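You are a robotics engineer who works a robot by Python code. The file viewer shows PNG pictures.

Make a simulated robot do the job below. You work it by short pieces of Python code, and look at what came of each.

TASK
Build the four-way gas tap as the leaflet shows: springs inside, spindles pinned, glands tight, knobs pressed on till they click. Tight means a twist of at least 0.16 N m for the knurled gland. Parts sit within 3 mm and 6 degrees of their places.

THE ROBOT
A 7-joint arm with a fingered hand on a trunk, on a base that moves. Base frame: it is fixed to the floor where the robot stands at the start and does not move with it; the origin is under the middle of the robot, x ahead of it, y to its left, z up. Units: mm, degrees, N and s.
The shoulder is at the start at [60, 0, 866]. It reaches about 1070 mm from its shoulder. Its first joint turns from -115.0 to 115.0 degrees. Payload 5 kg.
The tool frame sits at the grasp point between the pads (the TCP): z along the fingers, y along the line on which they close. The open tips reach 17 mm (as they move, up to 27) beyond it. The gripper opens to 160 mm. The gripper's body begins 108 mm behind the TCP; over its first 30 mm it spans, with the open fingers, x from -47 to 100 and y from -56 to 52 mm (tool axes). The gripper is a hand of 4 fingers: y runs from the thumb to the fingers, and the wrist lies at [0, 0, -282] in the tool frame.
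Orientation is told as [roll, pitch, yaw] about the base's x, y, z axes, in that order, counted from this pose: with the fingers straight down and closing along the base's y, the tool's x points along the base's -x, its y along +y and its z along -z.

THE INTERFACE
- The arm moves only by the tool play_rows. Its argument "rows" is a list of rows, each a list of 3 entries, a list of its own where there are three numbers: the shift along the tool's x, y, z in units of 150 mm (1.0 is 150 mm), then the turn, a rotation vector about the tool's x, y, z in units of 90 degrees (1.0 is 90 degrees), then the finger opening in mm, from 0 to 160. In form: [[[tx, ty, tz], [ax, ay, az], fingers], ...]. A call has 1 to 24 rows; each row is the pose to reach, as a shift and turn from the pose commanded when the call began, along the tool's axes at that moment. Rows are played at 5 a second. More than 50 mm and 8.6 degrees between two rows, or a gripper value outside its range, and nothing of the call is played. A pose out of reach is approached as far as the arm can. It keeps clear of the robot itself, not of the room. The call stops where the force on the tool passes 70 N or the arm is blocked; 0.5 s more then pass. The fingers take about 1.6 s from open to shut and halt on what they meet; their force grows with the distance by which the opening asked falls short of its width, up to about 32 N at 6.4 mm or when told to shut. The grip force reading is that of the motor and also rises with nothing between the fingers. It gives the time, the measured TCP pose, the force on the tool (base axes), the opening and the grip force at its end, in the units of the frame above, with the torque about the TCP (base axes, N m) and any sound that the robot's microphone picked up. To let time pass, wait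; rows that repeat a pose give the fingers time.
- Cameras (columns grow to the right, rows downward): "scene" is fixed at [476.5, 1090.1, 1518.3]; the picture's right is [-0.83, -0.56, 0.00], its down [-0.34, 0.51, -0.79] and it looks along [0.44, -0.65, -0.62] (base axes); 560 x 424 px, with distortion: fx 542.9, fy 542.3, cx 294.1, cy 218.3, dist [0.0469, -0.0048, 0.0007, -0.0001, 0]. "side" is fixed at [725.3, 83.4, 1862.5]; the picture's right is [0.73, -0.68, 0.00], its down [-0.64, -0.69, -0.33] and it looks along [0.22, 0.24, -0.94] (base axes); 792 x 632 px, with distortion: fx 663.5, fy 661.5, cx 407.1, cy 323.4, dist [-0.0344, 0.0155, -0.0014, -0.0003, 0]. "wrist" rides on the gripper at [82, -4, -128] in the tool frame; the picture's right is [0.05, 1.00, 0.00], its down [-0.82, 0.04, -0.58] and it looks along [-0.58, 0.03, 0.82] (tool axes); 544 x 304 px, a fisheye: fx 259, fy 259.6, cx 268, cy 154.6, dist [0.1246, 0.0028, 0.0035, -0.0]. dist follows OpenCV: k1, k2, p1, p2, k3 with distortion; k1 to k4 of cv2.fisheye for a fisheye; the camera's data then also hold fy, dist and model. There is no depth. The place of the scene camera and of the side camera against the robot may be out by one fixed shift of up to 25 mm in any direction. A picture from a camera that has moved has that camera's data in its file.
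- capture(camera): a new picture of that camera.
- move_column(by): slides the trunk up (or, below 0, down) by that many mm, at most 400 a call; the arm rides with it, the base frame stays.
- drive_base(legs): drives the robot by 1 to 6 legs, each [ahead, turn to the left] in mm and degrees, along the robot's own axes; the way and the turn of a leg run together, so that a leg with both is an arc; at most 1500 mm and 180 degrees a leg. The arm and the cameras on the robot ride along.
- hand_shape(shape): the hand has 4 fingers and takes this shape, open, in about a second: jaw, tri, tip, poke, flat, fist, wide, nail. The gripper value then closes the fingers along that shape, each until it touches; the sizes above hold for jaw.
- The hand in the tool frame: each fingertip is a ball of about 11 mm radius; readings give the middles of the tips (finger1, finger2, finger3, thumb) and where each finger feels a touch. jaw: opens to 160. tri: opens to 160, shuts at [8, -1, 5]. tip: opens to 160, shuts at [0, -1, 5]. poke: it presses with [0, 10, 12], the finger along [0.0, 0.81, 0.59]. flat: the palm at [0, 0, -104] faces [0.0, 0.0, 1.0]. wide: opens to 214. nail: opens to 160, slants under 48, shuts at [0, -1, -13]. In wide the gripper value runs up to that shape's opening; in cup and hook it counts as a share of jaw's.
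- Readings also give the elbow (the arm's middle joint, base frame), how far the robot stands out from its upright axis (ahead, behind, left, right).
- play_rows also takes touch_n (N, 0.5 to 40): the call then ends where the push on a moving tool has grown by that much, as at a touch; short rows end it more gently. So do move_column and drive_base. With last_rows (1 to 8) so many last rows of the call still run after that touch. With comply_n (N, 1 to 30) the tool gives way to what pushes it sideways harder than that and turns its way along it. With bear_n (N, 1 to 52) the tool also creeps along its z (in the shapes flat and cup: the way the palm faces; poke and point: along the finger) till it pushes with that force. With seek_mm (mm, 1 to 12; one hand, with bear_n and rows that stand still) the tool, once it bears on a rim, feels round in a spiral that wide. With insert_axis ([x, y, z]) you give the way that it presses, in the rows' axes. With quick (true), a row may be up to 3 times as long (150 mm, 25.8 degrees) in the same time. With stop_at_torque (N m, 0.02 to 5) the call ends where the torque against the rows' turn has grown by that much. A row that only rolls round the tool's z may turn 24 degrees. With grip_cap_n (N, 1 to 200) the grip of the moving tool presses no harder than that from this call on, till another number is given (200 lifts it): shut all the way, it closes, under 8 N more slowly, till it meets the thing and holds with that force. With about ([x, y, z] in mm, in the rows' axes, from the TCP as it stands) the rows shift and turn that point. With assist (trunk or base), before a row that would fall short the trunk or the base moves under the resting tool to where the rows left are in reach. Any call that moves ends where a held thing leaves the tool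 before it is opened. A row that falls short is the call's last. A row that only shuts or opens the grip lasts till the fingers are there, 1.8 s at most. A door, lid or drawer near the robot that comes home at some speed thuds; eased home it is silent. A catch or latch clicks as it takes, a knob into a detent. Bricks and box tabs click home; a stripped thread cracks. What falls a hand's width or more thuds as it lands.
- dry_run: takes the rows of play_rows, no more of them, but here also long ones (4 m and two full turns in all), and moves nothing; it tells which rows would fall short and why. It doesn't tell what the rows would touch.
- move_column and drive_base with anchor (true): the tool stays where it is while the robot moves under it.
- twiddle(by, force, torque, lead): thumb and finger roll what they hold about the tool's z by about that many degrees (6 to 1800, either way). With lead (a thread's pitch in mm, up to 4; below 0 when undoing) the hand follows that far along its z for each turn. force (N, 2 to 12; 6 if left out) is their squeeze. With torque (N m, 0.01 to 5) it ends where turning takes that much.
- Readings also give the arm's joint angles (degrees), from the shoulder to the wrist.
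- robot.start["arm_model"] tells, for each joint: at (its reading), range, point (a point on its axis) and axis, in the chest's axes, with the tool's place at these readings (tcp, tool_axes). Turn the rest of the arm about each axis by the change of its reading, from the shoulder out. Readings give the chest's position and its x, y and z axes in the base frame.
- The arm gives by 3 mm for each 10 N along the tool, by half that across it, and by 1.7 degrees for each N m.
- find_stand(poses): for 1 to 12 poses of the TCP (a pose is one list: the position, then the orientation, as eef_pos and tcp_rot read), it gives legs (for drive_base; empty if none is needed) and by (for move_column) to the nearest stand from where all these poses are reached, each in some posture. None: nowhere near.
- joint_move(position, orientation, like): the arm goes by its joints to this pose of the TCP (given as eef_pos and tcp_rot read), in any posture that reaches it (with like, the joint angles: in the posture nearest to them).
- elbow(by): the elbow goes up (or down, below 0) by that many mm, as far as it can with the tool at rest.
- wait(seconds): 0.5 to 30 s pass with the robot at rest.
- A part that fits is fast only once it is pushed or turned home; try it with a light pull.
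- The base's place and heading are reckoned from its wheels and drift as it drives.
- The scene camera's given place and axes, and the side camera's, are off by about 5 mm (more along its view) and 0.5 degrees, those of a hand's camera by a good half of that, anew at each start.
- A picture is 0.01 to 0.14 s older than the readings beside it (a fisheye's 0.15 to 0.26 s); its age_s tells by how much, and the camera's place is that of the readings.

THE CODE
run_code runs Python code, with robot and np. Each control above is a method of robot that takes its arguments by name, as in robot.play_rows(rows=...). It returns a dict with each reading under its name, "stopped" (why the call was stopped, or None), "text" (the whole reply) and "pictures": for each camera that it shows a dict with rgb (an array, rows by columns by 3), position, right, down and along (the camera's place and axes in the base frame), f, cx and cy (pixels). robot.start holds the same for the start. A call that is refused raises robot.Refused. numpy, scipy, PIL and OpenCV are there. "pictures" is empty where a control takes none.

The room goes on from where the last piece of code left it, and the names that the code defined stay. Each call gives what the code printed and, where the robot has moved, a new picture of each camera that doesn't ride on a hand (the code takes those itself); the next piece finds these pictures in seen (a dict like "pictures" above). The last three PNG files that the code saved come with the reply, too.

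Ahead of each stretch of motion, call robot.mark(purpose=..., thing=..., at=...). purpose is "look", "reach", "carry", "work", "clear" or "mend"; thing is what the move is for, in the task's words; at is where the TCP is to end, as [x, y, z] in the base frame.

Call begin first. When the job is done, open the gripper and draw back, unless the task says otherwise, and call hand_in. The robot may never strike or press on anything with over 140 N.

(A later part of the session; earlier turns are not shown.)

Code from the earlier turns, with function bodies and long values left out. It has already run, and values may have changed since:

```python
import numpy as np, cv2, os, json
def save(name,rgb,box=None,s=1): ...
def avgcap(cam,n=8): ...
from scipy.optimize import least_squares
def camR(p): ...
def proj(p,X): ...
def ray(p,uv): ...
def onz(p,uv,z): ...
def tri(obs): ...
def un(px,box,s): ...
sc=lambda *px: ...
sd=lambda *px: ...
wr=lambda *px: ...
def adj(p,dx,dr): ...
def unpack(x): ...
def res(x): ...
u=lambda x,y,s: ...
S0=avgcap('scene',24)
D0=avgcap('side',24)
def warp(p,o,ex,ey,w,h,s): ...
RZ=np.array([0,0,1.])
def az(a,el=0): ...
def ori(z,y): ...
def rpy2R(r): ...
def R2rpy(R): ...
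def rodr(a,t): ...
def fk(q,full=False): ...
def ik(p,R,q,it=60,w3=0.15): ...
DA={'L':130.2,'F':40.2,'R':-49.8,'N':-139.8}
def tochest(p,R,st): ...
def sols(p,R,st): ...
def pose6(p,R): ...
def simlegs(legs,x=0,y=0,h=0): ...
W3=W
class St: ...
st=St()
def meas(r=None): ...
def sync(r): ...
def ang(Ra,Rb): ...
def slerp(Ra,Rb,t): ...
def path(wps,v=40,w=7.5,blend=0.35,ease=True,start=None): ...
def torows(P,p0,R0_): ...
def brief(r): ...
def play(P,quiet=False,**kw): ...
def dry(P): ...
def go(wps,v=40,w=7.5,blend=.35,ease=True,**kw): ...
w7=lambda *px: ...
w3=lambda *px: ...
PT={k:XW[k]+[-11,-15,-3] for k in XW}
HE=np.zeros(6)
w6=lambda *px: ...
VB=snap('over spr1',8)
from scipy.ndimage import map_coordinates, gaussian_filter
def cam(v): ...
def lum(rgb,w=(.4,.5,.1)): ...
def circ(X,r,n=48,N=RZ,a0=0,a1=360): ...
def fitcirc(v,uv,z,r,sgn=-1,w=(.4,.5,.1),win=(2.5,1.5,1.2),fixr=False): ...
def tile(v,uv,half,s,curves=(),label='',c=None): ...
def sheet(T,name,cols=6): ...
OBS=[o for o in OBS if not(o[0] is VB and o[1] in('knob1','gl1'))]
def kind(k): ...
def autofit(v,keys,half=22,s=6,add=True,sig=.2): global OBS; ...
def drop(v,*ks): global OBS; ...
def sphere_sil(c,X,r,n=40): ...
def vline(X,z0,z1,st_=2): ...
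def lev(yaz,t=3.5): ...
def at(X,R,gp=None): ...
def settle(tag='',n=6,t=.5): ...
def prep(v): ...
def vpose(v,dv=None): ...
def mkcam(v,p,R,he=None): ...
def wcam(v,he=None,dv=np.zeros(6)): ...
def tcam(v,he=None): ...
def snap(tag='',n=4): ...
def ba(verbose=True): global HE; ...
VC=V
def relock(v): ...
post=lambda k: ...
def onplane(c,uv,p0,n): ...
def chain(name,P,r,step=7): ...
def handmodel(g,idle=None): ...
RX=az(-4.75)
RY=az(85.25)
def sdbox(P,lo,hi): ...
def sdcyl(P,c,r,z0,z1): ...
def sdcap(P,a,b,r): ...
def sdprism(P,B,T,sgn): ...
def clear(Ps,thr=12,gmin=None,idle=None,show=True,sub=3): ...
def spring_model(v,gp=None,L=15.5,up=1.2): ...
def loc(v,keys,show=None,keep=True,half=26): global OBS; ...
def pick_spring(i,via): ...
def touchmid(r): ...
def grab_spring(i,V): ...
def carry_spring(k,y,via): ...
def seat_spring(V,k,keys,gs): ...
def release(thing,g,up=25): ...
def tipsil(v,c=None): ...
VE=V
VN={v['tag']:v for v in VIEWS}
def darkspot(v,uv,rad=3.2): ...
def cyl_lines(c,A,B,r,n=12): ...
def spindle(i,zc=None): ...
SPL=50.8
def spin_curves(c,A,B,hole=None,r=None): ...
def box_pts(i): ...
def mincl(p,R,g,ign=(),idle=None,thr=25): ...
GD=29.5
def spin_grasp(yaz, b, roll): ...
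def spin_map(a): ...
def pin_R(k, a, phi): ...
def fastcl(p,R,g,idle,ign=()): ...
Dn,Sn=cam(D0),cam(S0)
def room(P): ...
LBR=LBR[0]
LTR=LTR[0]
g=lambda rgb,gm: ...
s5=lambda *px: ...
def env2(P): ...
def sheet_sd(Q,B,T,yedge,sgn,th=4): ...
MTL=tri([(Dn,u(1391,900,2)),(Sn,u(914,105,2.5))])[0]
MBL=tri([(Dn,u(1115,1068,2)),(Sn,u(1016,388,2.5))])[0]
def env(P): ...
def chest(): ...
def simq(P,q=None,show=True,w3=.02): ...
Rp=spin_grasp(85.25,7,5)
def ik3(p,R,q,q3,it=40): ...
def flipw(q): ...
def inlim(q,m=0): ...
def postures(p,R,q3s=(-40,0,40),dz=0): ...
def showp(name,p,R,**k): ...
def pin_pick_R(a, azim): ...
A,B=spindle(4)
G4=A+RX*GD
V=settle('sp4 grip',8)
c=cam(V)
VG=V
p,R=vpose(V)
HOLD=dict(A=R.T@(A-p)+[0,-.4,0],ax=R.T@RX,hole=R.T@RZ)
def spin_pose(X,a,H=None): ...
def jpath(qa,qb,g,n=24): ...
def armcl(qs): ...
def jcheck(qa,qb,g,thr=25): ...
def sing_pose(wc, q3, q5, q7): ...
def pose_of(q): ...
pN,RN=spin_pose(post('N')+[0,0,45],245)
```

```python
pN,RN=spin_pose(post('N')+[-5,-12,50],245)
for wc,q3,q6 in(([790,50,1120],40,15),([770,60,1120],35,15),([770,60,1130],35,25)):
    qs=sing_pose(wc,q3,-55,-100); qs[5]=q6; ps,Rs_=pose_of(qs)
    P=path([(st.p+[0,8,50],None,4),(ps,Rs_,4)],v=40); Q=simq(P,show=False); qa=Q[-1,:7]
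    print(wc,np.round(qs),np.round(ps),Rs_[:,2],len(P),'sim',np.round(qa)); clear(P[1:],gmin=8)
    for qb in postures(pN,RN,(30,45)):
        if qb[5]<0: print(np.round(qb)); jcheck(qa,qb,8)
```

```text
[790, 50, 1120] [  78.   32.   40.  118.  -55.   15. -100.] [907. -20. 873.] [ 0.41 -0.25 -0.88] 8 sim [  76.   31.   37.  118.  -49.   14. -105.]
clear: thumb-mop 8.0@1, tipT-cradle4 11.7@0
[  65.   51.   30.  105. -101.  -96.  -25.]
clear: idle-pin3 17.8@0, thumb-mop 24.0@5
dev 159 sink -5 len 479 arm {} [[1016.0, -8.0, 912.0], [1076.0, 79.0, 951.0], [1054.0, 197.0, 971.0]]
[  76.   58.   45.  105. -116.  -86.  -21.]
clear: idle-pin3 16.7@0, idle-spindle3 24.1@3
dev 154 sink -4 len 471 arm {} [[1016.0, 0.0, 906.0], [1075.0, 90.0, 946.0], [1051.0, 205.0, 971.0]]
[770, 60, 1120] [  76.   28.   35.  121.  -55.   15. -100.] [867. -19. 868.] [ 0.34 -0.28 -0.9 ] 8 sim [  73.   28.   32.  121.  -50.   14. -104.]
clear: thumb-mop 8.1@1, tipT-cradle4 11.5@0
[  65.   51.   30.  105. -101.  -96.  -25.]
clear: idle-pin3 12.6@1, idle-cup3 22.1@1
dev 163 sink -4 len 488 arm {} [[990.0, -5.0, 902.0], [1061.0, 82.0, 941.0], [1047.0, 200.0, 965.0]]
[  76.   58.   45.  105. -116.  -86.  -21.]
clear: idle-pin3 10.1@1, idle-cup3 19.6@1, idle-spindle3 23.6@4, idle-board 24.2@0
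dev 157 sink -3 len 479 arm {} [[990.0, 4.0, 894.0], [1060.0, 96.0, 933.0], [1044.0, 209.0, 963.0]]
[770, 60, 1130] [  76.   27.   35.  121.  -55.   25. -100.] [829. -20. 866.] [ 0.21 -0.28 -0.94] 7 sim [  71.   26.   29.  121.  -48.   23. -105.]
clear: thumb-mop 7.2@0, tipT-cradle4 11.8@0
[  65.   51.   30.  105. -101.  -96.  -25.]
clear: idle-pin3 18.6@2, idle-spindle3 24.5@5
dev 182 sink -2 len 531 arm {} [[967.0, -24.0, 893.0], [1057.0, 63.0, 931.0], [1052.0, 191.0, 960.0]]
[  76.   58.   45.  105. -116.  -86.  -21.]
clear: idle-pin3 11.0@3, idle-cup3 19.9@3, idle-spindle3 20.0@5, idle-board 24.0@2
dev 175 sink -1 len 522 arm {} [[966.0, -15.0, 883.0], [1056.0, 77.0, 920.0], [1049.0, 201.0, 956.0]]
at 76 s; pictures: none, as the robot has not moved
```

```python
robot.mark(purpose='carry',thing='spindle',at=[float(x) for x in spin_pose(post('N')-[0,0,18],245)[0]])
qs=sing_pose([770,70,1150],38,-55,-100); qs[5]=13; ps,Rs_=pose_of(qs)
P=path([(st.p+[0,8,50],None,4),(ps,Rs_,4)],v=35); clear(P[1:],gmin=8); print(np.round(qs),ps)
r=play(P)
qa=np.array(r['joint angles']); qT=[q for q in postures(pN,RN,(35,)) if q[5]<0][0]
t=(qa[5]+22)/(qa[5]-qT[5]); qb=qa+(qT-qa)*t; print(np.round(qT),t,np.round(qb),pose_of(qb)[0]); jcheck(qa,qb,8,thr=40)
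print('fk err',pose_of(qa)[0]-meas()[0],ang(pose_of(qa)[1],meas()[1]))
```

```text
clear: thumb-mop 7.9@1, tipT-cradle4 10.2@0
[  78.   24.   38.  122.  -55.   13. -100.] [882.45 -22.48 908.85]
err [-0.05 -0.32  1.15] 0.53
clock: 78.4 | eef_pos: [882.4, -22.8, 910.0] | tcp_rot: [-22.6, -21.3, 8.9] | force: [0.2, 0.7, -0.3] | moment: [0.02, 0.01, 0.0] | grip_width: 8.4 | finger_force: 15.8 | fingertips: [[30.2, 98.2, 4.1], [0.0, 12.4, 5.1], [-30.1, 94.0, 5.3], [-0.3, -14.4, 2.9]] | touch: [-, [-0.2, 4.6, 6.6], -, [0.0, -5.8, 6.3]] | joint angles: [86.3, 27.7, 48.5, 121.9, -68.9, 18.8, -91.6] | joints allow a turn about the tool's z of: [360.0, -80.0]
[  69.   53.   35.  105. -106.  -93.  -24.] 0.3655854665172067 [ 80.  37.  44. 116. -82. -22. -67.] [1035.18   45.7   950.79]
clear: 
dev 21 sink -1 len 172 arm {} [[929.0, -19.0, 918.0], [972.0, -6.0, 929.0], [1008.0, 16.0, 940.0]]
fk err [-0.6  -0.51 -0.32] 0.1564506686388618
at 78 s; pictures: scene, side
```

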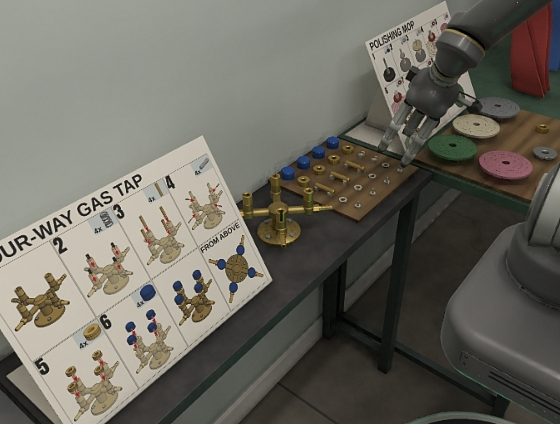

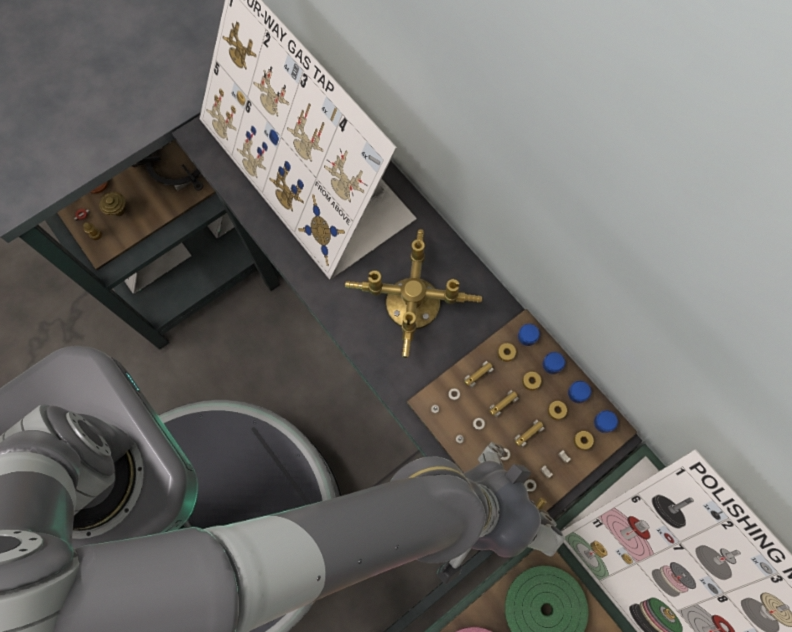

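```python
def jmove(qb,g=None):
    p,R=pose_of(qb)
    r=robot.joint_move(position=[float(x) for x in p],orientation=[float(x) for x in R2rpy(R)],like=[float(x) for x in qb]); st.r=r
    pm,Rm=meas(r); print('jmove err',pm-p,round(ang(Rm,R),2)); brief(r)
    if r['stopped'] or np.linalg.norm(pm-p)>4: st.p,st.R=pm,Rm
    else: st.p,st.R=p,R
    return r
qb=np.array([83,31,44,122,-88,-24,-66.]); print(pose_of(qb)[0]); o=jcheck(qa,qb,8,thr=40)
assert not o or o[0][1][0]>20
r=jmove(qb)
pH,RH=spin_pose(post('N')+[0,0,10],245)
P=path([(pN+[5,-25,10],slerp(st.R,RH,.9),4),(pH+[0,0,15],RH,4),(pH,RH,4)],v=40); clear(P,gmin=8,thr=20); print(len(P),dry(P)); Q=simq(P); print(armcl(Q))
```

```text
[993.6   72.68 950.26]
clear: 
dev 26 sink -2 len 157 arm {} [[920.0, -16.0, 920.0], [953.0, 3.0, 931.0], [978.0, 34.0, 941.0]]
jmove err [0.7  0.02 0.44] 0.23
clock: 80.5 | eef_pos: [994.3, 72.7, 950.7] | tcp_rot: [-30.4, -45.7, 41.7] | force: [-0.8, -0.6, 0.0] | moment: [-0.02, 0.04, -0.01] | grip_width: 8.2 | finger_force: 16.3 | fingertips: [[30.2, 98.2, 4.1], [0.3, 11.1, 5.3], [-30.1, 94.0, 5.3], [-0.3, -14.4, 2.9]] | touch: [-, [-0.7, 4.7, 6.6], -, [-0.5, -6.3, 6.5]] | joint angles: [81.7, 30.5, 42.3, 121.9, -86.8, -25.2, -66.2]
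clear: 
12 every row is in reach
fingertips at the last pose, as now bent (base frame): [[863.0, 333.0, 895.0], [946.0, 308.0, 925.0], [870.0, 340.0, 955.0], [970.0, 297.0, 925.0]]
0 [68, 26, 26, 121, -84, -38, -59, 0]
3 [56, 29, 9, 117, -87, -68, -42, 0]
6 [55, 37, 10, 111, -88, -89, -33, 0]
9 [54, 47, 16, 106, -90, -102, -28, 0]
11 [53, 52, 16, 104, -91, -102, -31, 0]
{}
at 80 s; pictures: scene, side
```

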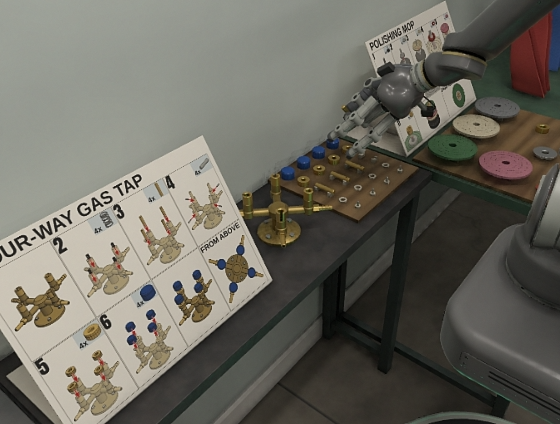

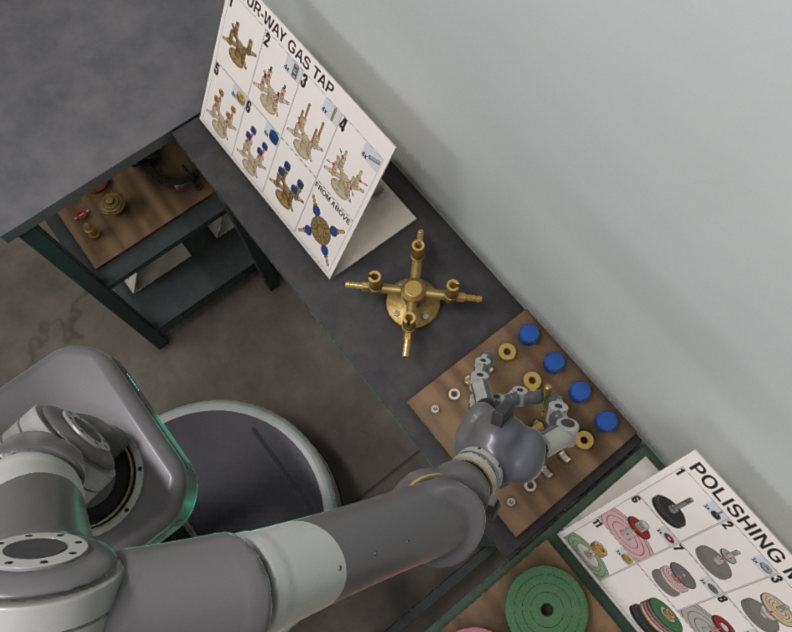

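```python
for a in(235,240,245,250,255):
    print(a,[mincl(*spin_pose(post('N')-[0,0,d],a),8,ign=[('tip','postN')]) for d in(12,18)])
r=play(P); V=settle('sp4 over N',8); brief(st.r)
def held_curves(v,H=None):
    H=H or HOLD; p,R=vpose(v); A=p+R@H['A']; return spin_curves(cam(v),A,A+R@H['ax']*SPL,R@H['hole'])
def post_curves(c,k):
    X=post(k); d=az(DA[k]); t=np.cross(RZ,d)
    slot=np.array([X+d*9.75+t*s-[0,0,z] for s in(-2.3,2.3) for z in np.linspace(0,23,10)])
    return np.r_[circ(X,10,32),cyl_lines(c,X,X-[0,0,42],10.2),circ(X-[0,0,42],11.3,32),slot]
c=cam(V); tile(V,(262,100),70,8,held_curves(V)+[post_curves(c,'N')]).save('a.png'); save('b.png',V['rgb'],None,3)
```

```text
235 [[('cam-pin1', 14.5), ('thumb-postN', 18.2), ('fing-postN', 21.5)], [('cam-pin1', 9.8), ('thumb-postN', 15.0), ('cam-cup1', 16.2)]]
240 [[('cam-pin1', 12.6), ('thumb-postN', 18.2), ('cam-cup1', 20.6)], [('cam-pin1', 7.6), ('cam-cup1', 14.9), ('thumb-postN', 15.0)]]
245 [[('cam-pin1', 14.9), ('thumb-postN', 18.2), ('fing-postN', 21.5)], [('cam-pin1', 10.3), ('thumb-postN', 15.0), ('cam-cup1', 16.6)]]
250 [[('thumb-postN', 18.2), ('cam-pin1', 20.7), ('fing-postN', 21.5)], [('thumb-postN', 15.0), ('cam-pin1', 16.8), ('fing-postN', 18.5)]]
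255 [[('thumb-postN', 18.2), ('fing-postN', 21.5), ('cam-cup1', 23.3)], [('thumb-postN', 15.0), ('cam-cup1', 17.9), ('fing-postN', 18.5)]]
err [1.79 0.43 0.73] 0.14
clock: 83.3 | eef_pos: [956.8, 299.5, 926.2] | tcp_rot: [0.8, -83.1, 69.1] | force: [0.0, -0.3, 0.4] | moment: [0.0, 0.02, 0.0] | grip_width: 7.7 | finger_force: 16.4 | fingertips: [[30.2, 98.2, 4.1], [0.3, 11.1, 5.3], [-30.1, 94.0, 5.3], [-0.3, -14.4, 2.9]] | touch: [-, [-0.2, 4.0, 6.3], -, [-0.1, -5.7, 7.5]] | joint angles: [72.2, 61.4, 41.3, 103.9, -116.0, -84.1, -25.4] | joints allow a turn about the tool's z of: [200.0, -170.0]
clock: 83.9 | eef_pos: [955.6, 298.1, 925.0] | tcp_rot: [0.9, -83.0, 69.0] | force: [-0.7, -0.3, 0.1] | mean force: [0.18, -0.06, -0.38] | moment: [0.01, 0.0, 0.01] | grip_width: 7.7 | finger_force: 15.9 | fingertips: [[30.2, 98.2, 4.1], [0.3, 11.1, 5.3], [-30.1, 94.0, 5.3], [-0.3, -14.4, 2.9]] | touch: [-, [-0.4, 4.5, 7.0], -, [0.0, -6.5, 7.2]] | joint angles: [72.2, 61.3, 41.3, 103.9, -116.0, -84.0, -25.4]
at 84 s; pictures: scene, side, a.png, b.png
```

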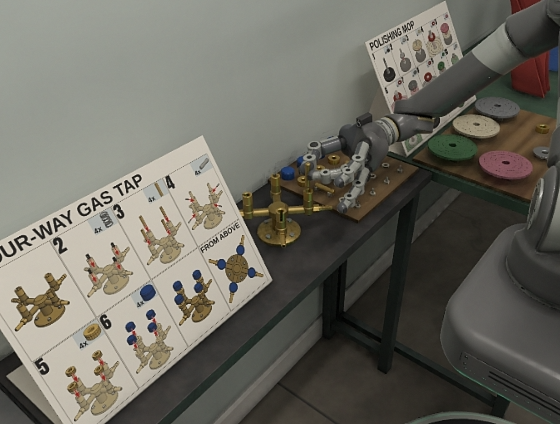

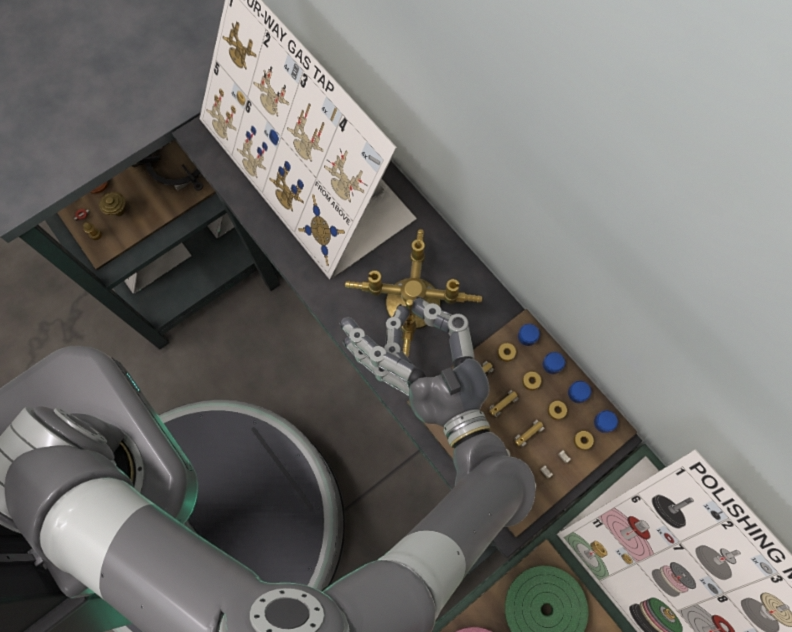

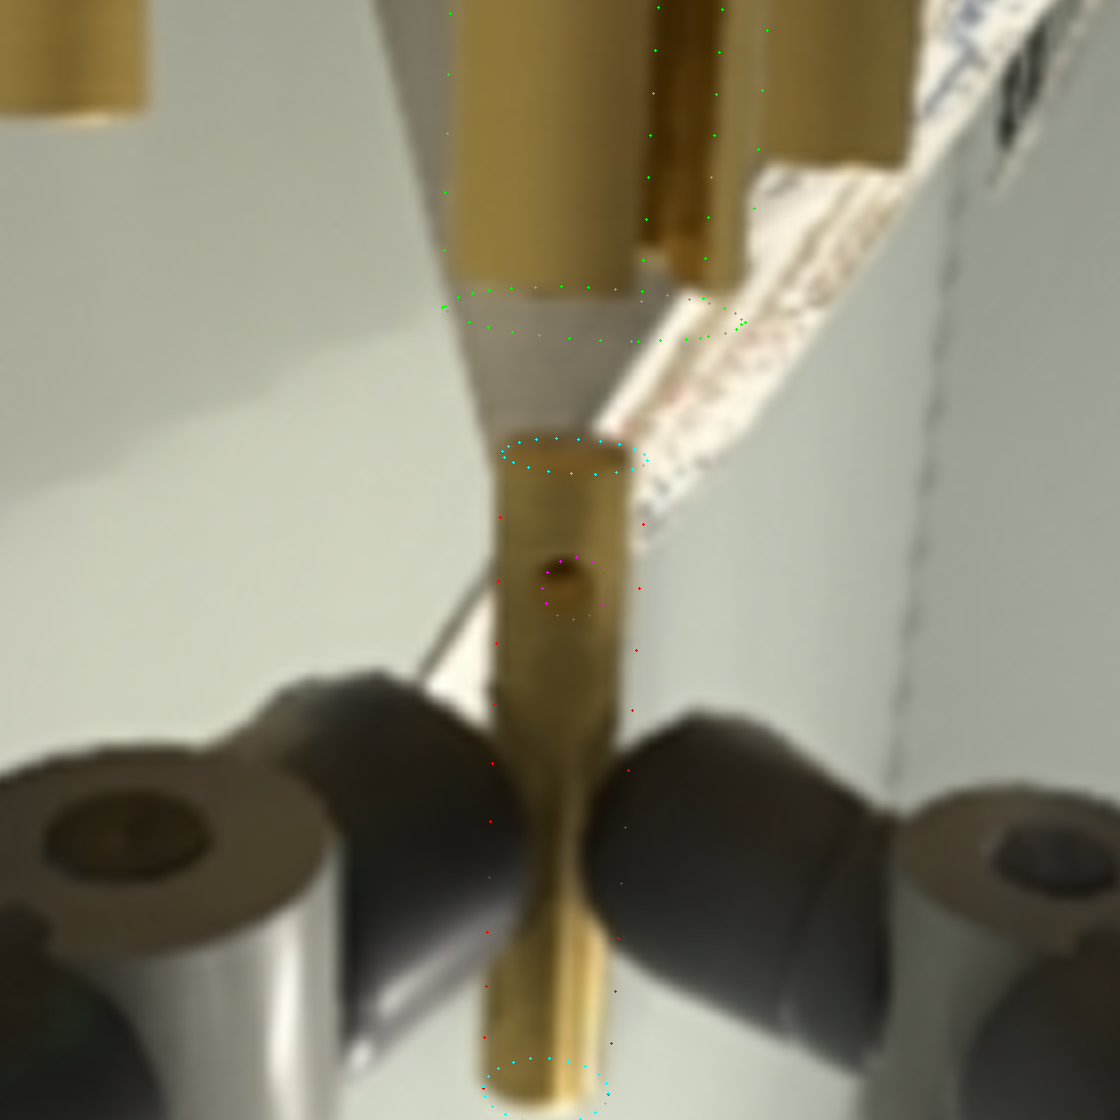

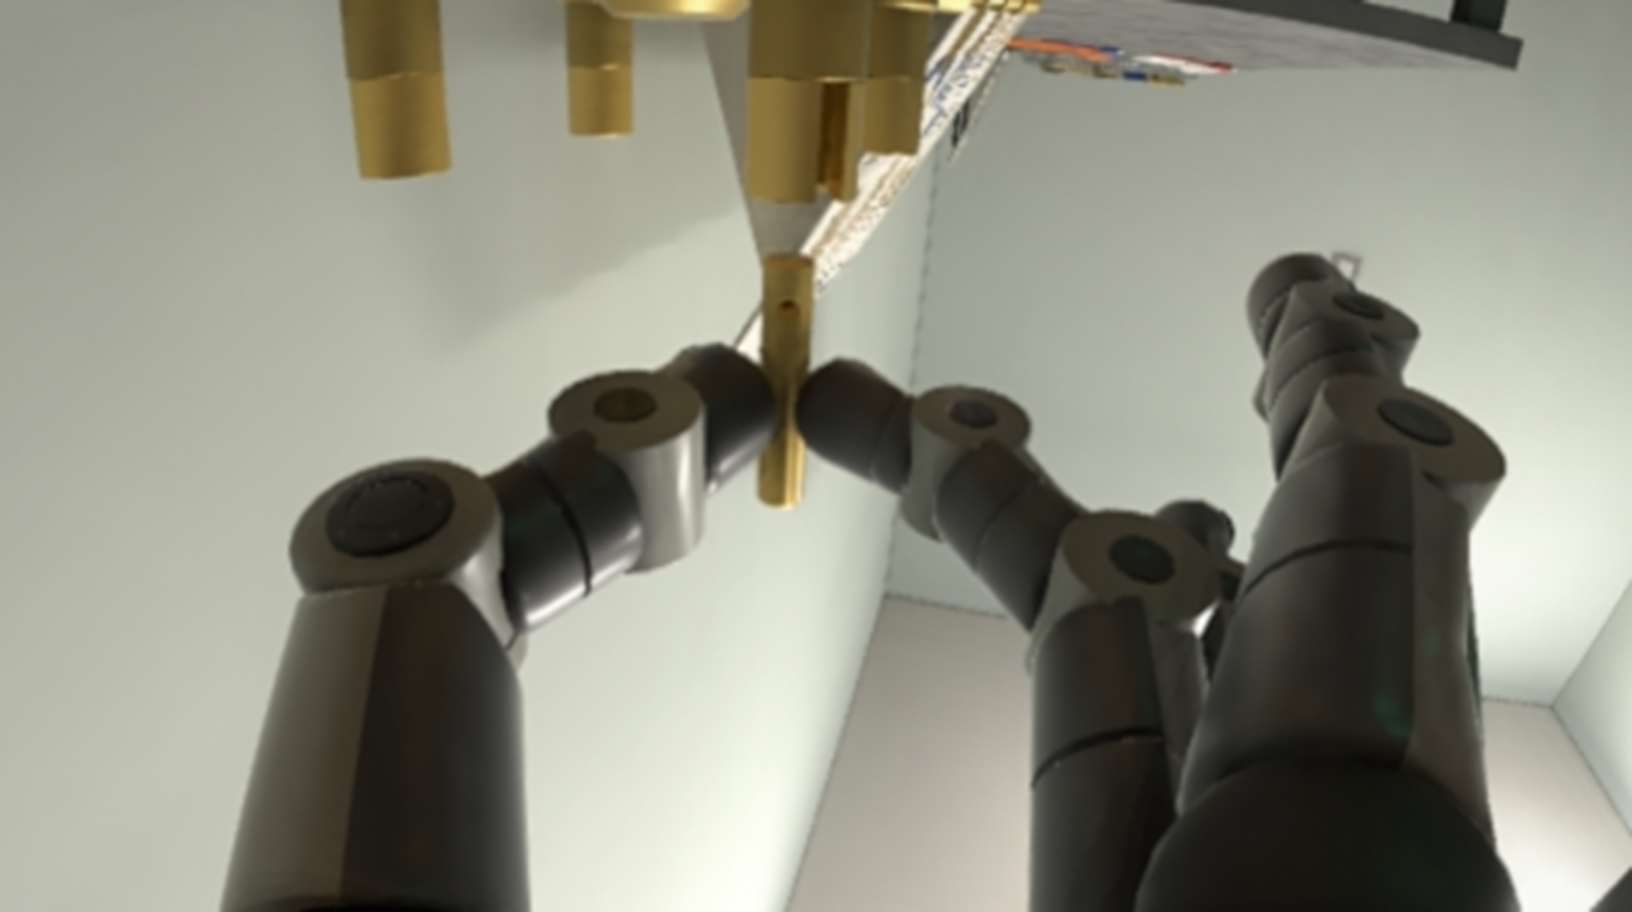

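```python
def chroma(rgb):
    f=rgb.astype(float); return 255*(f[...,0]-f[...,2])/(f.sum(2)/3+25)*.5
def edge_search(I,U,Nn,wi,sgn=-1,thr=3):
    s=np.arange(-wi,wi+.01,.1); Q=U[:,None]+s[None,:,None]*Nn[:,None]
    f=lambda Q: map_coordinates(I,[Q[...,1],Q[...,0]],order=3,mode='nearest')
    G=f(Q+.4*Nn[:,None])-f(Q-.4*Nn[:,None]); G=abs(G) if sgn==0 else sgn*G
    j=G.argmax(1); g=G.max(1); ok=(j>0)&(j<len(s)-1)&(g>thr)&(U[:,0]>1)&(U[:,1]>1)&(U[:,0]<I.shape[1]-2)&(U[:,1]<I.shape[0]-2)
    return s[j],ok,g
def post_outline(c,X,r=10.0,depth=18):
    d=(X-c['position'])*[1,1,0]; d/=np.linalg.norm(d); t=np.cross(RZ,d); sg=-1 if c['position'][2]<X[2] else 1
    L=cyl_lines(c,X-[0,0,2],X-[0,0,depth],r,8); n1=np.array([(p-X)*[1,1,0] for p in L]); n1/=np.linalg.norm(n1,axis=1,keepdims=True)
    th=np.radians(np.linspace(-55,55,12)); T=X+r*(sg*np.cos(th)[:,None]*d+np.sin(th)[:,None]*t)
    P=np.r_[L,T]; N3=np.r_[n1,np.tile(RZ,(12,1))]; U=proj(c,P); Nn=proj(c,P+N3*.3)-U; Nn/=np.linalg.norm(Nn,axis=1,keepdims=True)
    return P,U,Nn
def fitside(v,k,X=None,r=10.,depth=18,win=(7,2.5,1.5),skip=None):
    c=cam(v); X=PT[k] if X is None else X; P,U,Nn=post_outline(c,X,r,depth); x=np.zeros(3); side=np.r_[np.ones(16),np.zeros(12)]
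    m=np.ones(28,bool)
    if skip is not None: m[skip]=False
    for i,wi in enumerate(win):
        I=chroma(v['rgb']) if i<1 else lum(v['rgb'],(.3,.59,.11))
        U2=U+x[:2]+Nn*(x[2]*side)[:,None]; s,ok,g=edge_search(I,U2,Nn,wi,-1 if i<1 else 0); ok&=m; E=U2+s[:,None]*Nn
        so=least_squares(lambda x: np.r_[(((U+x[:2]-E)*Nn).sum(1)+x[2]*side)[ok],x[2]*.5],x,loss='cauchy',f_scale=.3); x=so.x
    c2=dict(c); c2['cx']+=x[0]; c2['cy']+=x[1]; uv=proj(c2,X)[0]
    print(k,'shift',x,ok.sum(),round(np.median(abs(so.fun)),2))
    return uv,tile(v,uv,28,6,[P,X[None]],k,c=c2)
VH=V; T=[]
for k,sk in(('postNear',None),('postR',None),('postFar',None),('postL',None)):
    uv,t=fitside(VH,k,depth=16,skip=sk); T.append(t)
    drop(VH,k); OBS.append((VH,k,uv,.3 if k!='postL' else np.float64(.8)))
sheet(T,'a.png',4); ba()
```

```text
postNear shift [ 0.16 -5.17  0.4 ] 24 0.3
postR shift [-1.32 -4.33 -0.37] 28 0.09
postFar shift [-0.5  -3.23 -0.16] 28 0.1
postL shift [ 2.54 -3.27 -2.44] 26 0.16
cost 41.027244894499574 n 209 HE [-2.11  2.91  1.82  0.09 -0.36 -0.11] +- [0.43 0.42 0.62 0.08 0.08 0.07]
bc1 [879.55 225.45 789.07] +- [0.47 0.63 0.94] []
gl1 [1055.39  172.3   801.96] +- [0.46 0.49 0.72] []
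knob1 [1102.89  168.84  808.5 ] +- [0.8  0.67 1.15] []
pinh1 [903.82 184.96 794.91] +- [0.37 0.49 0.84] []
postFar [1053.01  384.77  883.85] +- [0.43 0.47 0.64] []
postL [965.47 392.25 883.91] +- [0.38 0.45 0.63] [('sp4 over N', [-2.3, -0.1])]
postNear [958.07 304.76 883.93] +- [0.35 0.42 0.63] []
postR [1045.51  297.31  883.89] +- [0.4  0.45 0.62] []
sph1 [943.53 181.64 793.98] +- [0.39 0.47 0.72] []
spr in R true-cmd [ 0.05 -0.16  0.13] [ 0.06 -0.02  0.32] dv [-0.12 -0.06  0.62  0.02 -0.01  0.  ]
spr4 near true-cmd [-0.48 -0.63 -0.24] [-0.29 -0.11  0.17] dv [ 0.17 -0.05 -0.31 -0.03  0.03 -0.03]
spr over N true-cmd [ 0.09 -0.06  1.47] [ 0.24 -0.24  0.09] dv [ 0.09 -0.26  0.15 -0.01 -0.01 -0.01]
spr in N true-cmd [ 0.2  -0.49 -0.16] [ 0.11  0.11 -0.2 ] dv [-0.05 -0.15 -0.26 -0.    0.01 -0.01]
after spr4 true-cmd [ 0.86 -0.33 -0.18] [ 0.05  0.1  -0.17] dv [-0.75 -0.3   0.3  -0.01  0.    0.  ]
sp4 near true-cmd [-0.47 -0.07  0.07] [-0.05 -0.22  0.23] dv [ 0.01  0.16 -0.08  0.   -0.    0.01]
sp4 grip true-cmd [-0.89 -0.02  0.48] [-0.13  0.06 -0.09] dv [ 0.64  0.57  0.54  0.   -0.01 -0.02]
sp4 over N true-cmd [ 0.67 -0.91  0.55] [ 0.1  -0.04  0.11] dv [ 0.12  0.04  0.75  0.01 -0.02 -0.  ]
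at 84 s; pictures: a.png
```

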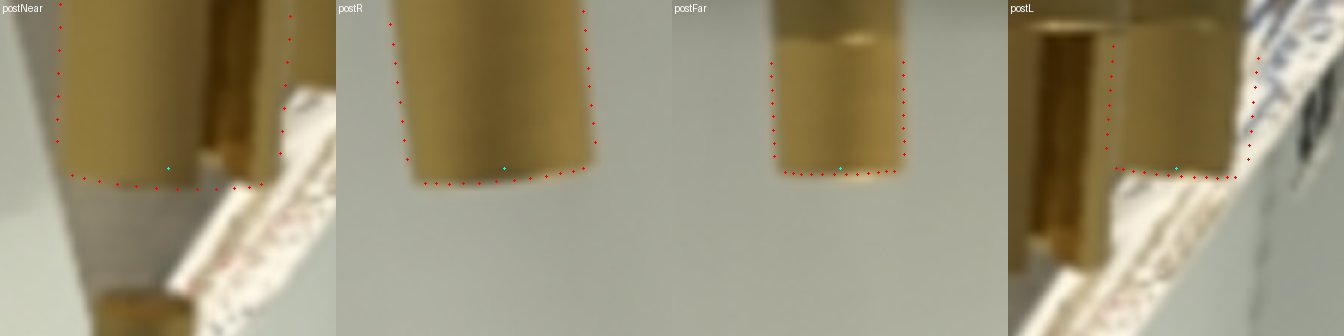

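```python
drop(VH,'postL'); ba(False); print(HE)
def refresh_leaflets():
    global LBR,LTR,MTL,MBL,Dn,Sn
    Dn,Sn=cam(D0),cam(S0)
    LBR=tri([(Dn,sd(3,275)),(Sn,un((1090,622),(0,125),4)),(cam(VN['spr over L']),w3(1000,325))])[0]
    LTR=tri([(Dn,un((825,590),(190,0),4)),(Sn,un((811,41),(0,125),4)),(cam(W3),wr(627,192))])[0]
    MTL=tri([(Dn,u(1391,900,2)),(Sn,u(914,105,2.5))])[0]; MBL=tri([(Dn,u(1115,1068,2)),(Sn,u(1016,388,2.5))])[0]
refresh_leaflets()
hs=[(VB,darkspot(VB,w3(537,194))),(VC,darkspot(VC,w3(473,245))),(VE,darkspot(VE,w3(934,728),2.2))]
X,e=tri([(cam(v),uv) for v,uv in hs]); print('hole',(X-PT['sph2'])@RX,(X-PT['sph2'])@RY, X[2]-PT['bc1'][2],'board',PT['bc1'][2])
A,B=spindle(4); p,R=vpose(VG); HOLD=dict(A=R.T@(A-p),ax=R.T@RX,hole=R.T@RZ); print(HOLD)
def fit_held(v,H,segs=((2,13),(41,48)),r=5.0,win=(3,1.5)):
    tc=tcam(v); I=lum(v['rgb'],(.3,.59,.11)); H=dict(H); EY=np.array([0,1.,0]); x=np.zeros(3)
    def model(x):
        A=H['A']+EY*x[0]; ax=H['ax']+EY*(x[1]-x[0])/50; ax/=np.linalg.norm(ax)
        L=[cyl_lines(tc,A+ax*a,A+ax*b,r+x[2],8) for a,b in segs]; P=np.concatenate(L); Cc=A+np.outer((P-A)@ax,ax)
        U=proj(tc,P); Nn=U-proj(tc,Cc); Nn/=np.linalg.norm(Nn,axis=1,keepdims=True); return U,Nn,A,ax
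    for i,wi in enumerate(win):
        U,Nn,*_=model(x); s,ok,g=edge_search(chroma(v['rgb']) if i==0 else I,U,Nn,wi,-1 if i==0 else 0); E=U+s[:,None]*Nn
        so=least_squares(lambda x: np.r_[((model(x)[0]-E)*Nn).sum(1)[ok],x[2]],x,loss='cauchy',f_scale=.3); x=so.x
    print('held shift',x,ok.sum(),round(np.median(abs(so.fun)),2)); _,_,H['A'],H['ax']=model(x); H['hole']=H['hole']-H['ax']*(H['hole']@H['ax']); H['hole']/=np.linalg.norm(H['hole']); return H
HOLD=fit_held(VH,HOLD); print(HOLD)
c=cam(VH); a=tile(VH,(262,108),70,6,held_curves(VH)+[post_curves(c,'N')])
S=avgcap('scene',12); p,R=vpose(VH); A_=p+R@HOLD['A']; Sc=dict(Sn); print('bottom-post',A_-post('N'),R@HOLD['ax'])
b=tile(S,proj(Sn,A_)[0],20,21,spin_curves(Sn,A_,A_+R@HOLD['ax']*SPL)+[post_curves(Sn,'N')],c=Sn); sheet([a,b],'a.png',2)
```

```text
[-2.1   2.9   1.76  0.08 -0.36 -0.11]
hole 32.96789379612779 0.044075335762611245 18.803949615130705 board 789.1302212109548
{'A': array([28.27, -0.41, 10.74]), 'ax': array([-0.99,  0.  , -0.12]), 'hole': array([ 0.12,  0.08, -0.99])}
held shift [-1.12 -1.1  -0.41] 32 0.21
{'A': array([28.27, -1.54, 10.74]), 'ax': array([-0.99,  0.  , -0.12]), 'hole': array([ 0.12,  0.08, -0.99])}
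bottom-post [ 1.45 -0.33 12.72] [-0. -0.  1.]
at 84 s; pictures: a.png
```

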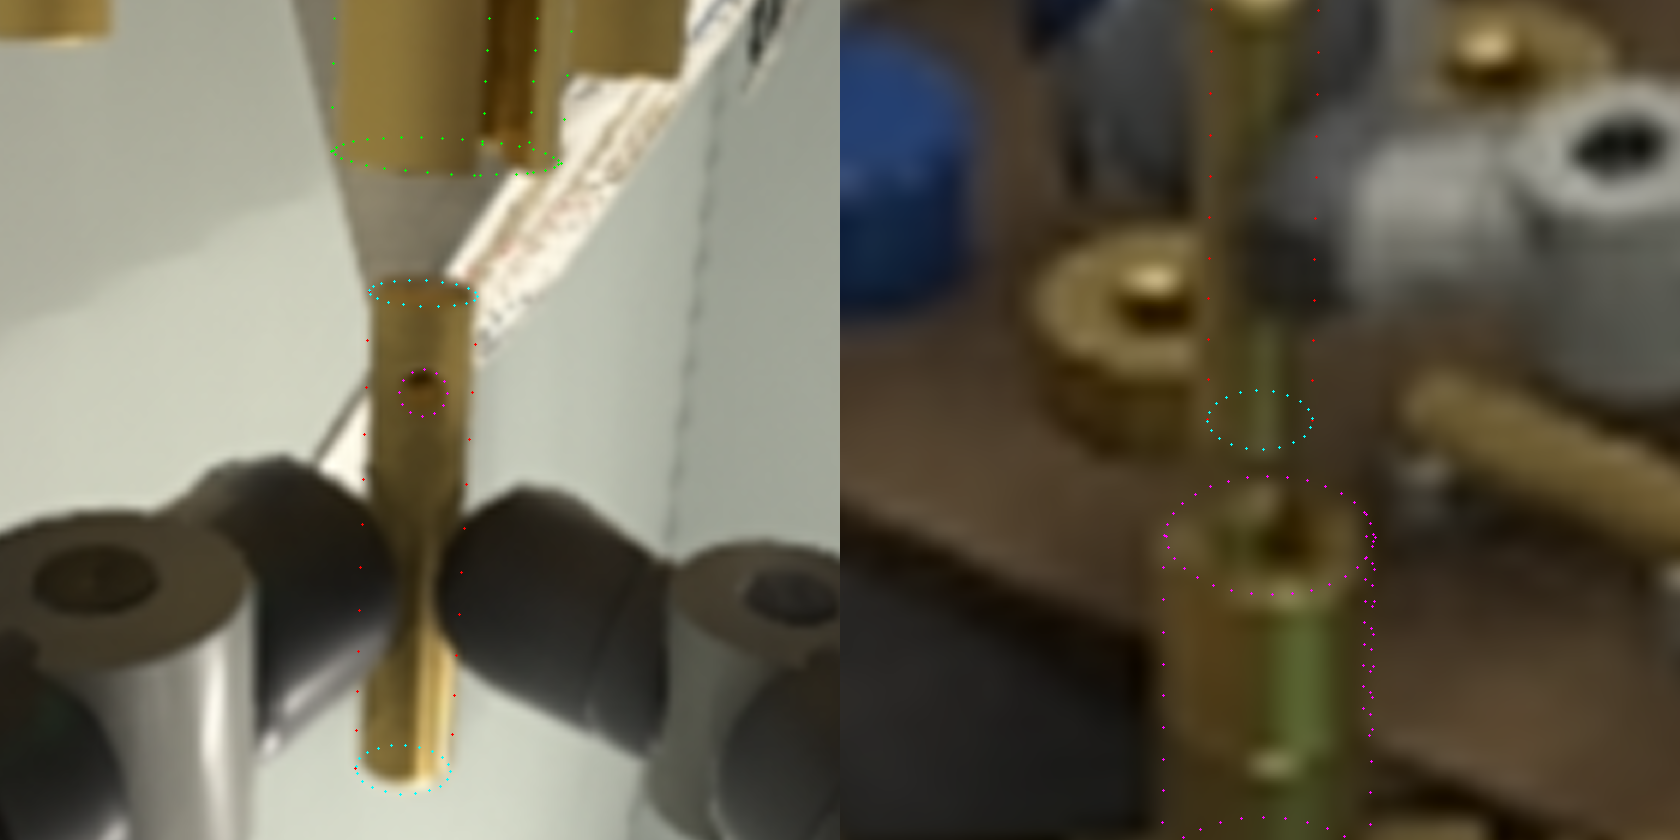

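```python
R=st.R.copy(); relock(VH); off=-0.3*az(34)
def sp_at(X,R): return np.array(X,float)-R@HOLD['A']
X=post('N')+off
r=go([(sp_at(X+[0,0,5],R),R,4),(sp_at(X-[0,0,16],R),R,4)],v=4,touch_n=4,blend=.2)
V=settle('sp4 in N',8); brief(st.r)
p,R_=vpose(V); print(p+R_@HOLD['A']-post('N'))
c=cam(V); tile(V,(262,108),70,8,held_curves(V)+[post_curves(c,'N')]).save('a.png')
```

```text
err [-0.55  0.06 -1.07] 0.14
clock: 86.0 | eef_pos: [953.4, 298.4, 896.3] | tcp_rot: [0.6, -83.0, 69.4] | force: [1.3, -1.8, 0.5] | moment: [0.02, -0.07, -0.03] | grip_width: 7.6 | finger_force: 16.2 | fingertips: [[30.2, 98.2, 4.1], [0.3, 11.1, 5.3], [-30.1, 94.0, 5.3], [-0.3, -14.4, 2.9]] | touch: [-, [-0.6, 4.6, 7.6], -, [0.3, -6.1, 7.0]] | joint angles: [71.1, 64.2, 39.1, 102.9, -116.9, -83.3, -28.0] | joints allow a turn about the tool's z of: [200.0, -170.0]
clock: 86.5 | eef_pos: [953.4, 298.5, 896.4] | tcp_rot: [0.6, -83.0, 69.4] | force: [1.6, -2.2, 0.8] | mean force: [1.74, -1.83, 0.76] | moment: [0.0, 0.01, 0.0] | grip_width: 7.6 | finger_force: 15.5 | fingertips: [[30.2, 98.2, 4.1], [0.3, 11.1, 5.3], [-30.1, 94.0, 5.3], [-0.3, -14.4, 2.9]] | touch: [-, [1.0, 4.6, 7.3], -, [-0.3, -6.2, 7.3]] | joint angles: [71.1, 64.2, 39.1, 102.9, -116.9, -83.3, -28.0]
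[ -0.95  -0.43 -16.52]
at 87 s; pictures: scene, side, a.png
```

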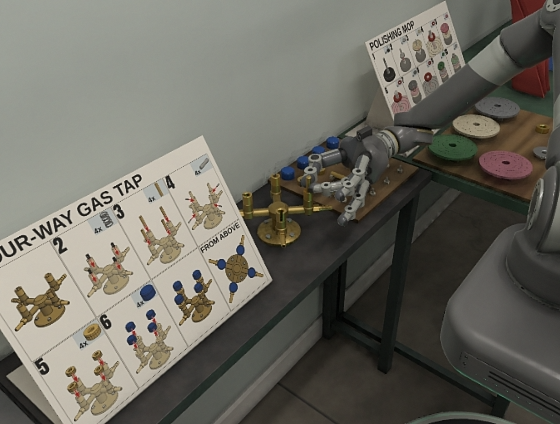

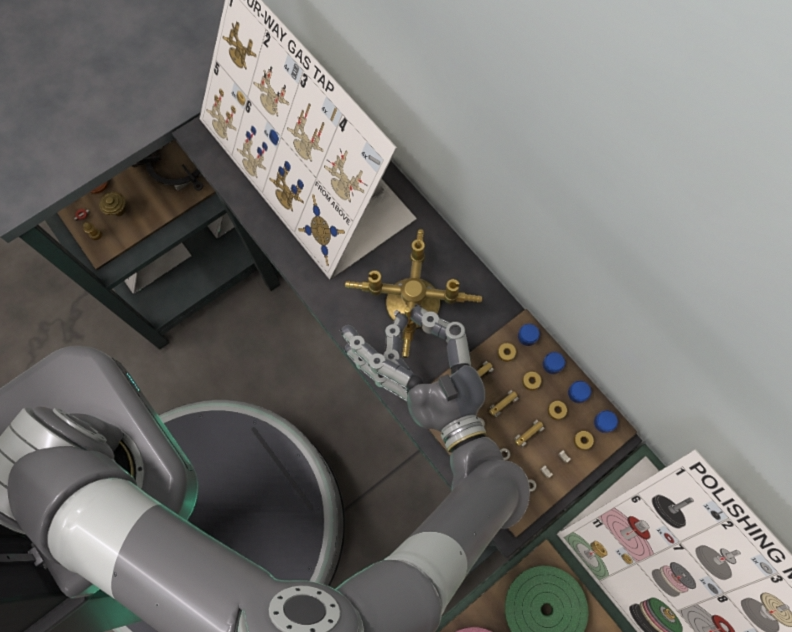

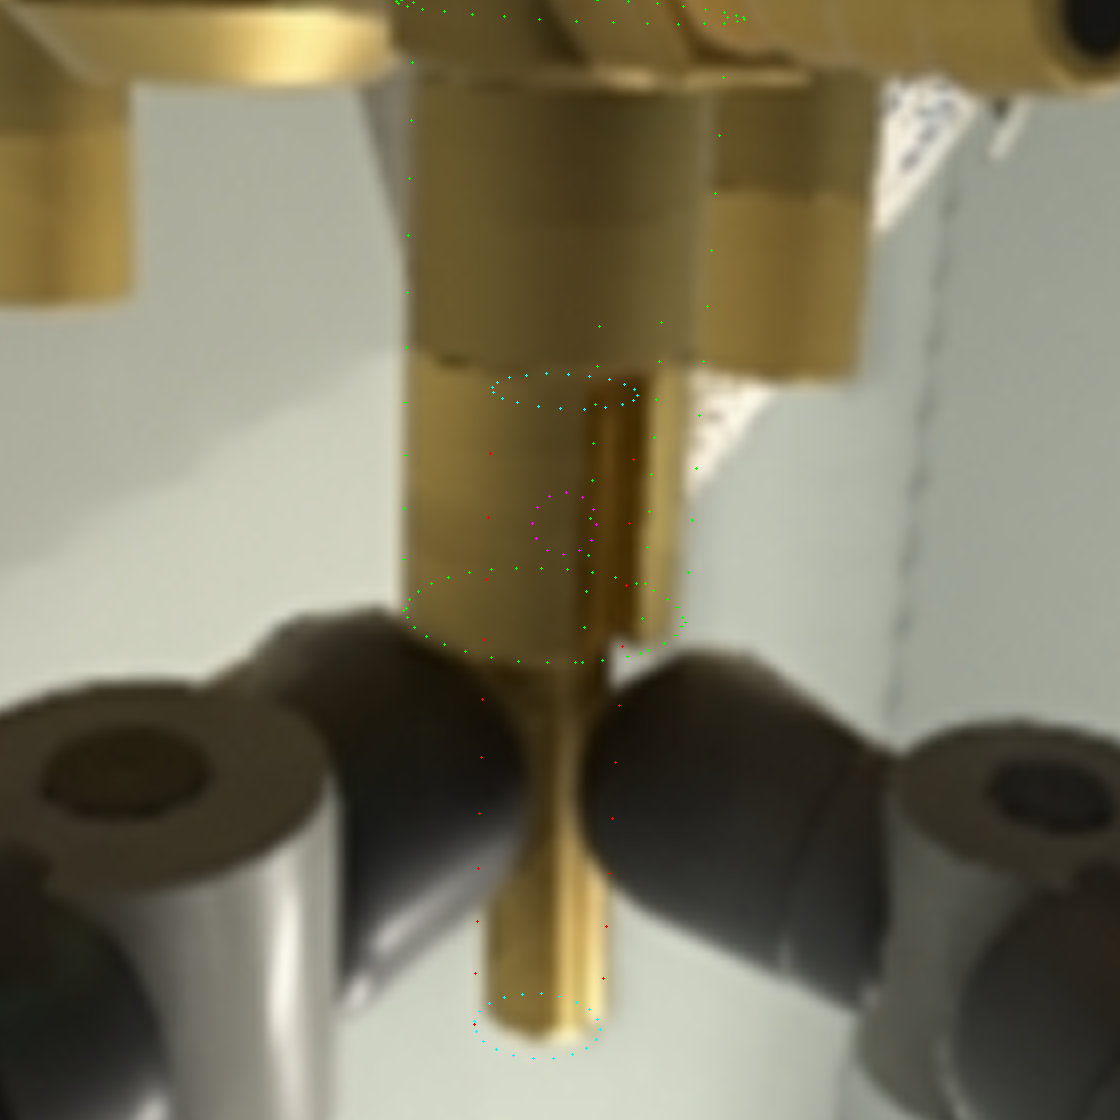

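```python
release('spindle',24,0)
V=settle('sp4 released',8); brief(st.r); VI=V
for k in('postR','postFar'):
    uv,t=fitside(V,k,depth=16,win=(3,1.5)); OBS.append((V,k,uv,.3))
uv,t=fitside(V,'postNear',depth=16,win=(3,1.5),skip=list(range(19,26))); OBS.append((V,'postNear',uv,.4))
ba(False); c=cam(V)
def seated(k,depth,a=None,c=None):
    A=post(k)-[0,0,depth]; return spin_curves(c,A,A+RZ*SPL,az(DA[k] if a is None else a))
tile(V,(262,108),70,8,seated('N',25,245,c)+[post_curves(c,'N')]).save('a.png')
```

```text
clock: 88.5 | eef_pos: [951.8, 299.0, 897.2] | tcp_rot: [0.8, -83.0, 69.1] | force: [-1.1, -0.3, -0.1] | mean force: [0.02, -0.13, -0.17] | moment: [0.04, 0.03, 0.02] | grip_width: 25.5 | finger_force: 0.0 | fingertips: [[30.0, 124.2, -15.3], [-0.1, 22.2, 6.1], [-29.8, 118.2, -10.1], [-0.6, -25.1, 3.5]] | joint angles: [71.1, 64.1, 39.1, 103.0, -116.9, -83.3, -28.0]
postR shift [ 0.08 -0.01 -0.48] 28 0.12
postFar shift [-0.15  0.01 -0.39] 28 0.12
postNear shift [-0.2  -0.12 -0.1 ] 21 0.09
at 89 s; pictures: scene, side, a.png
```

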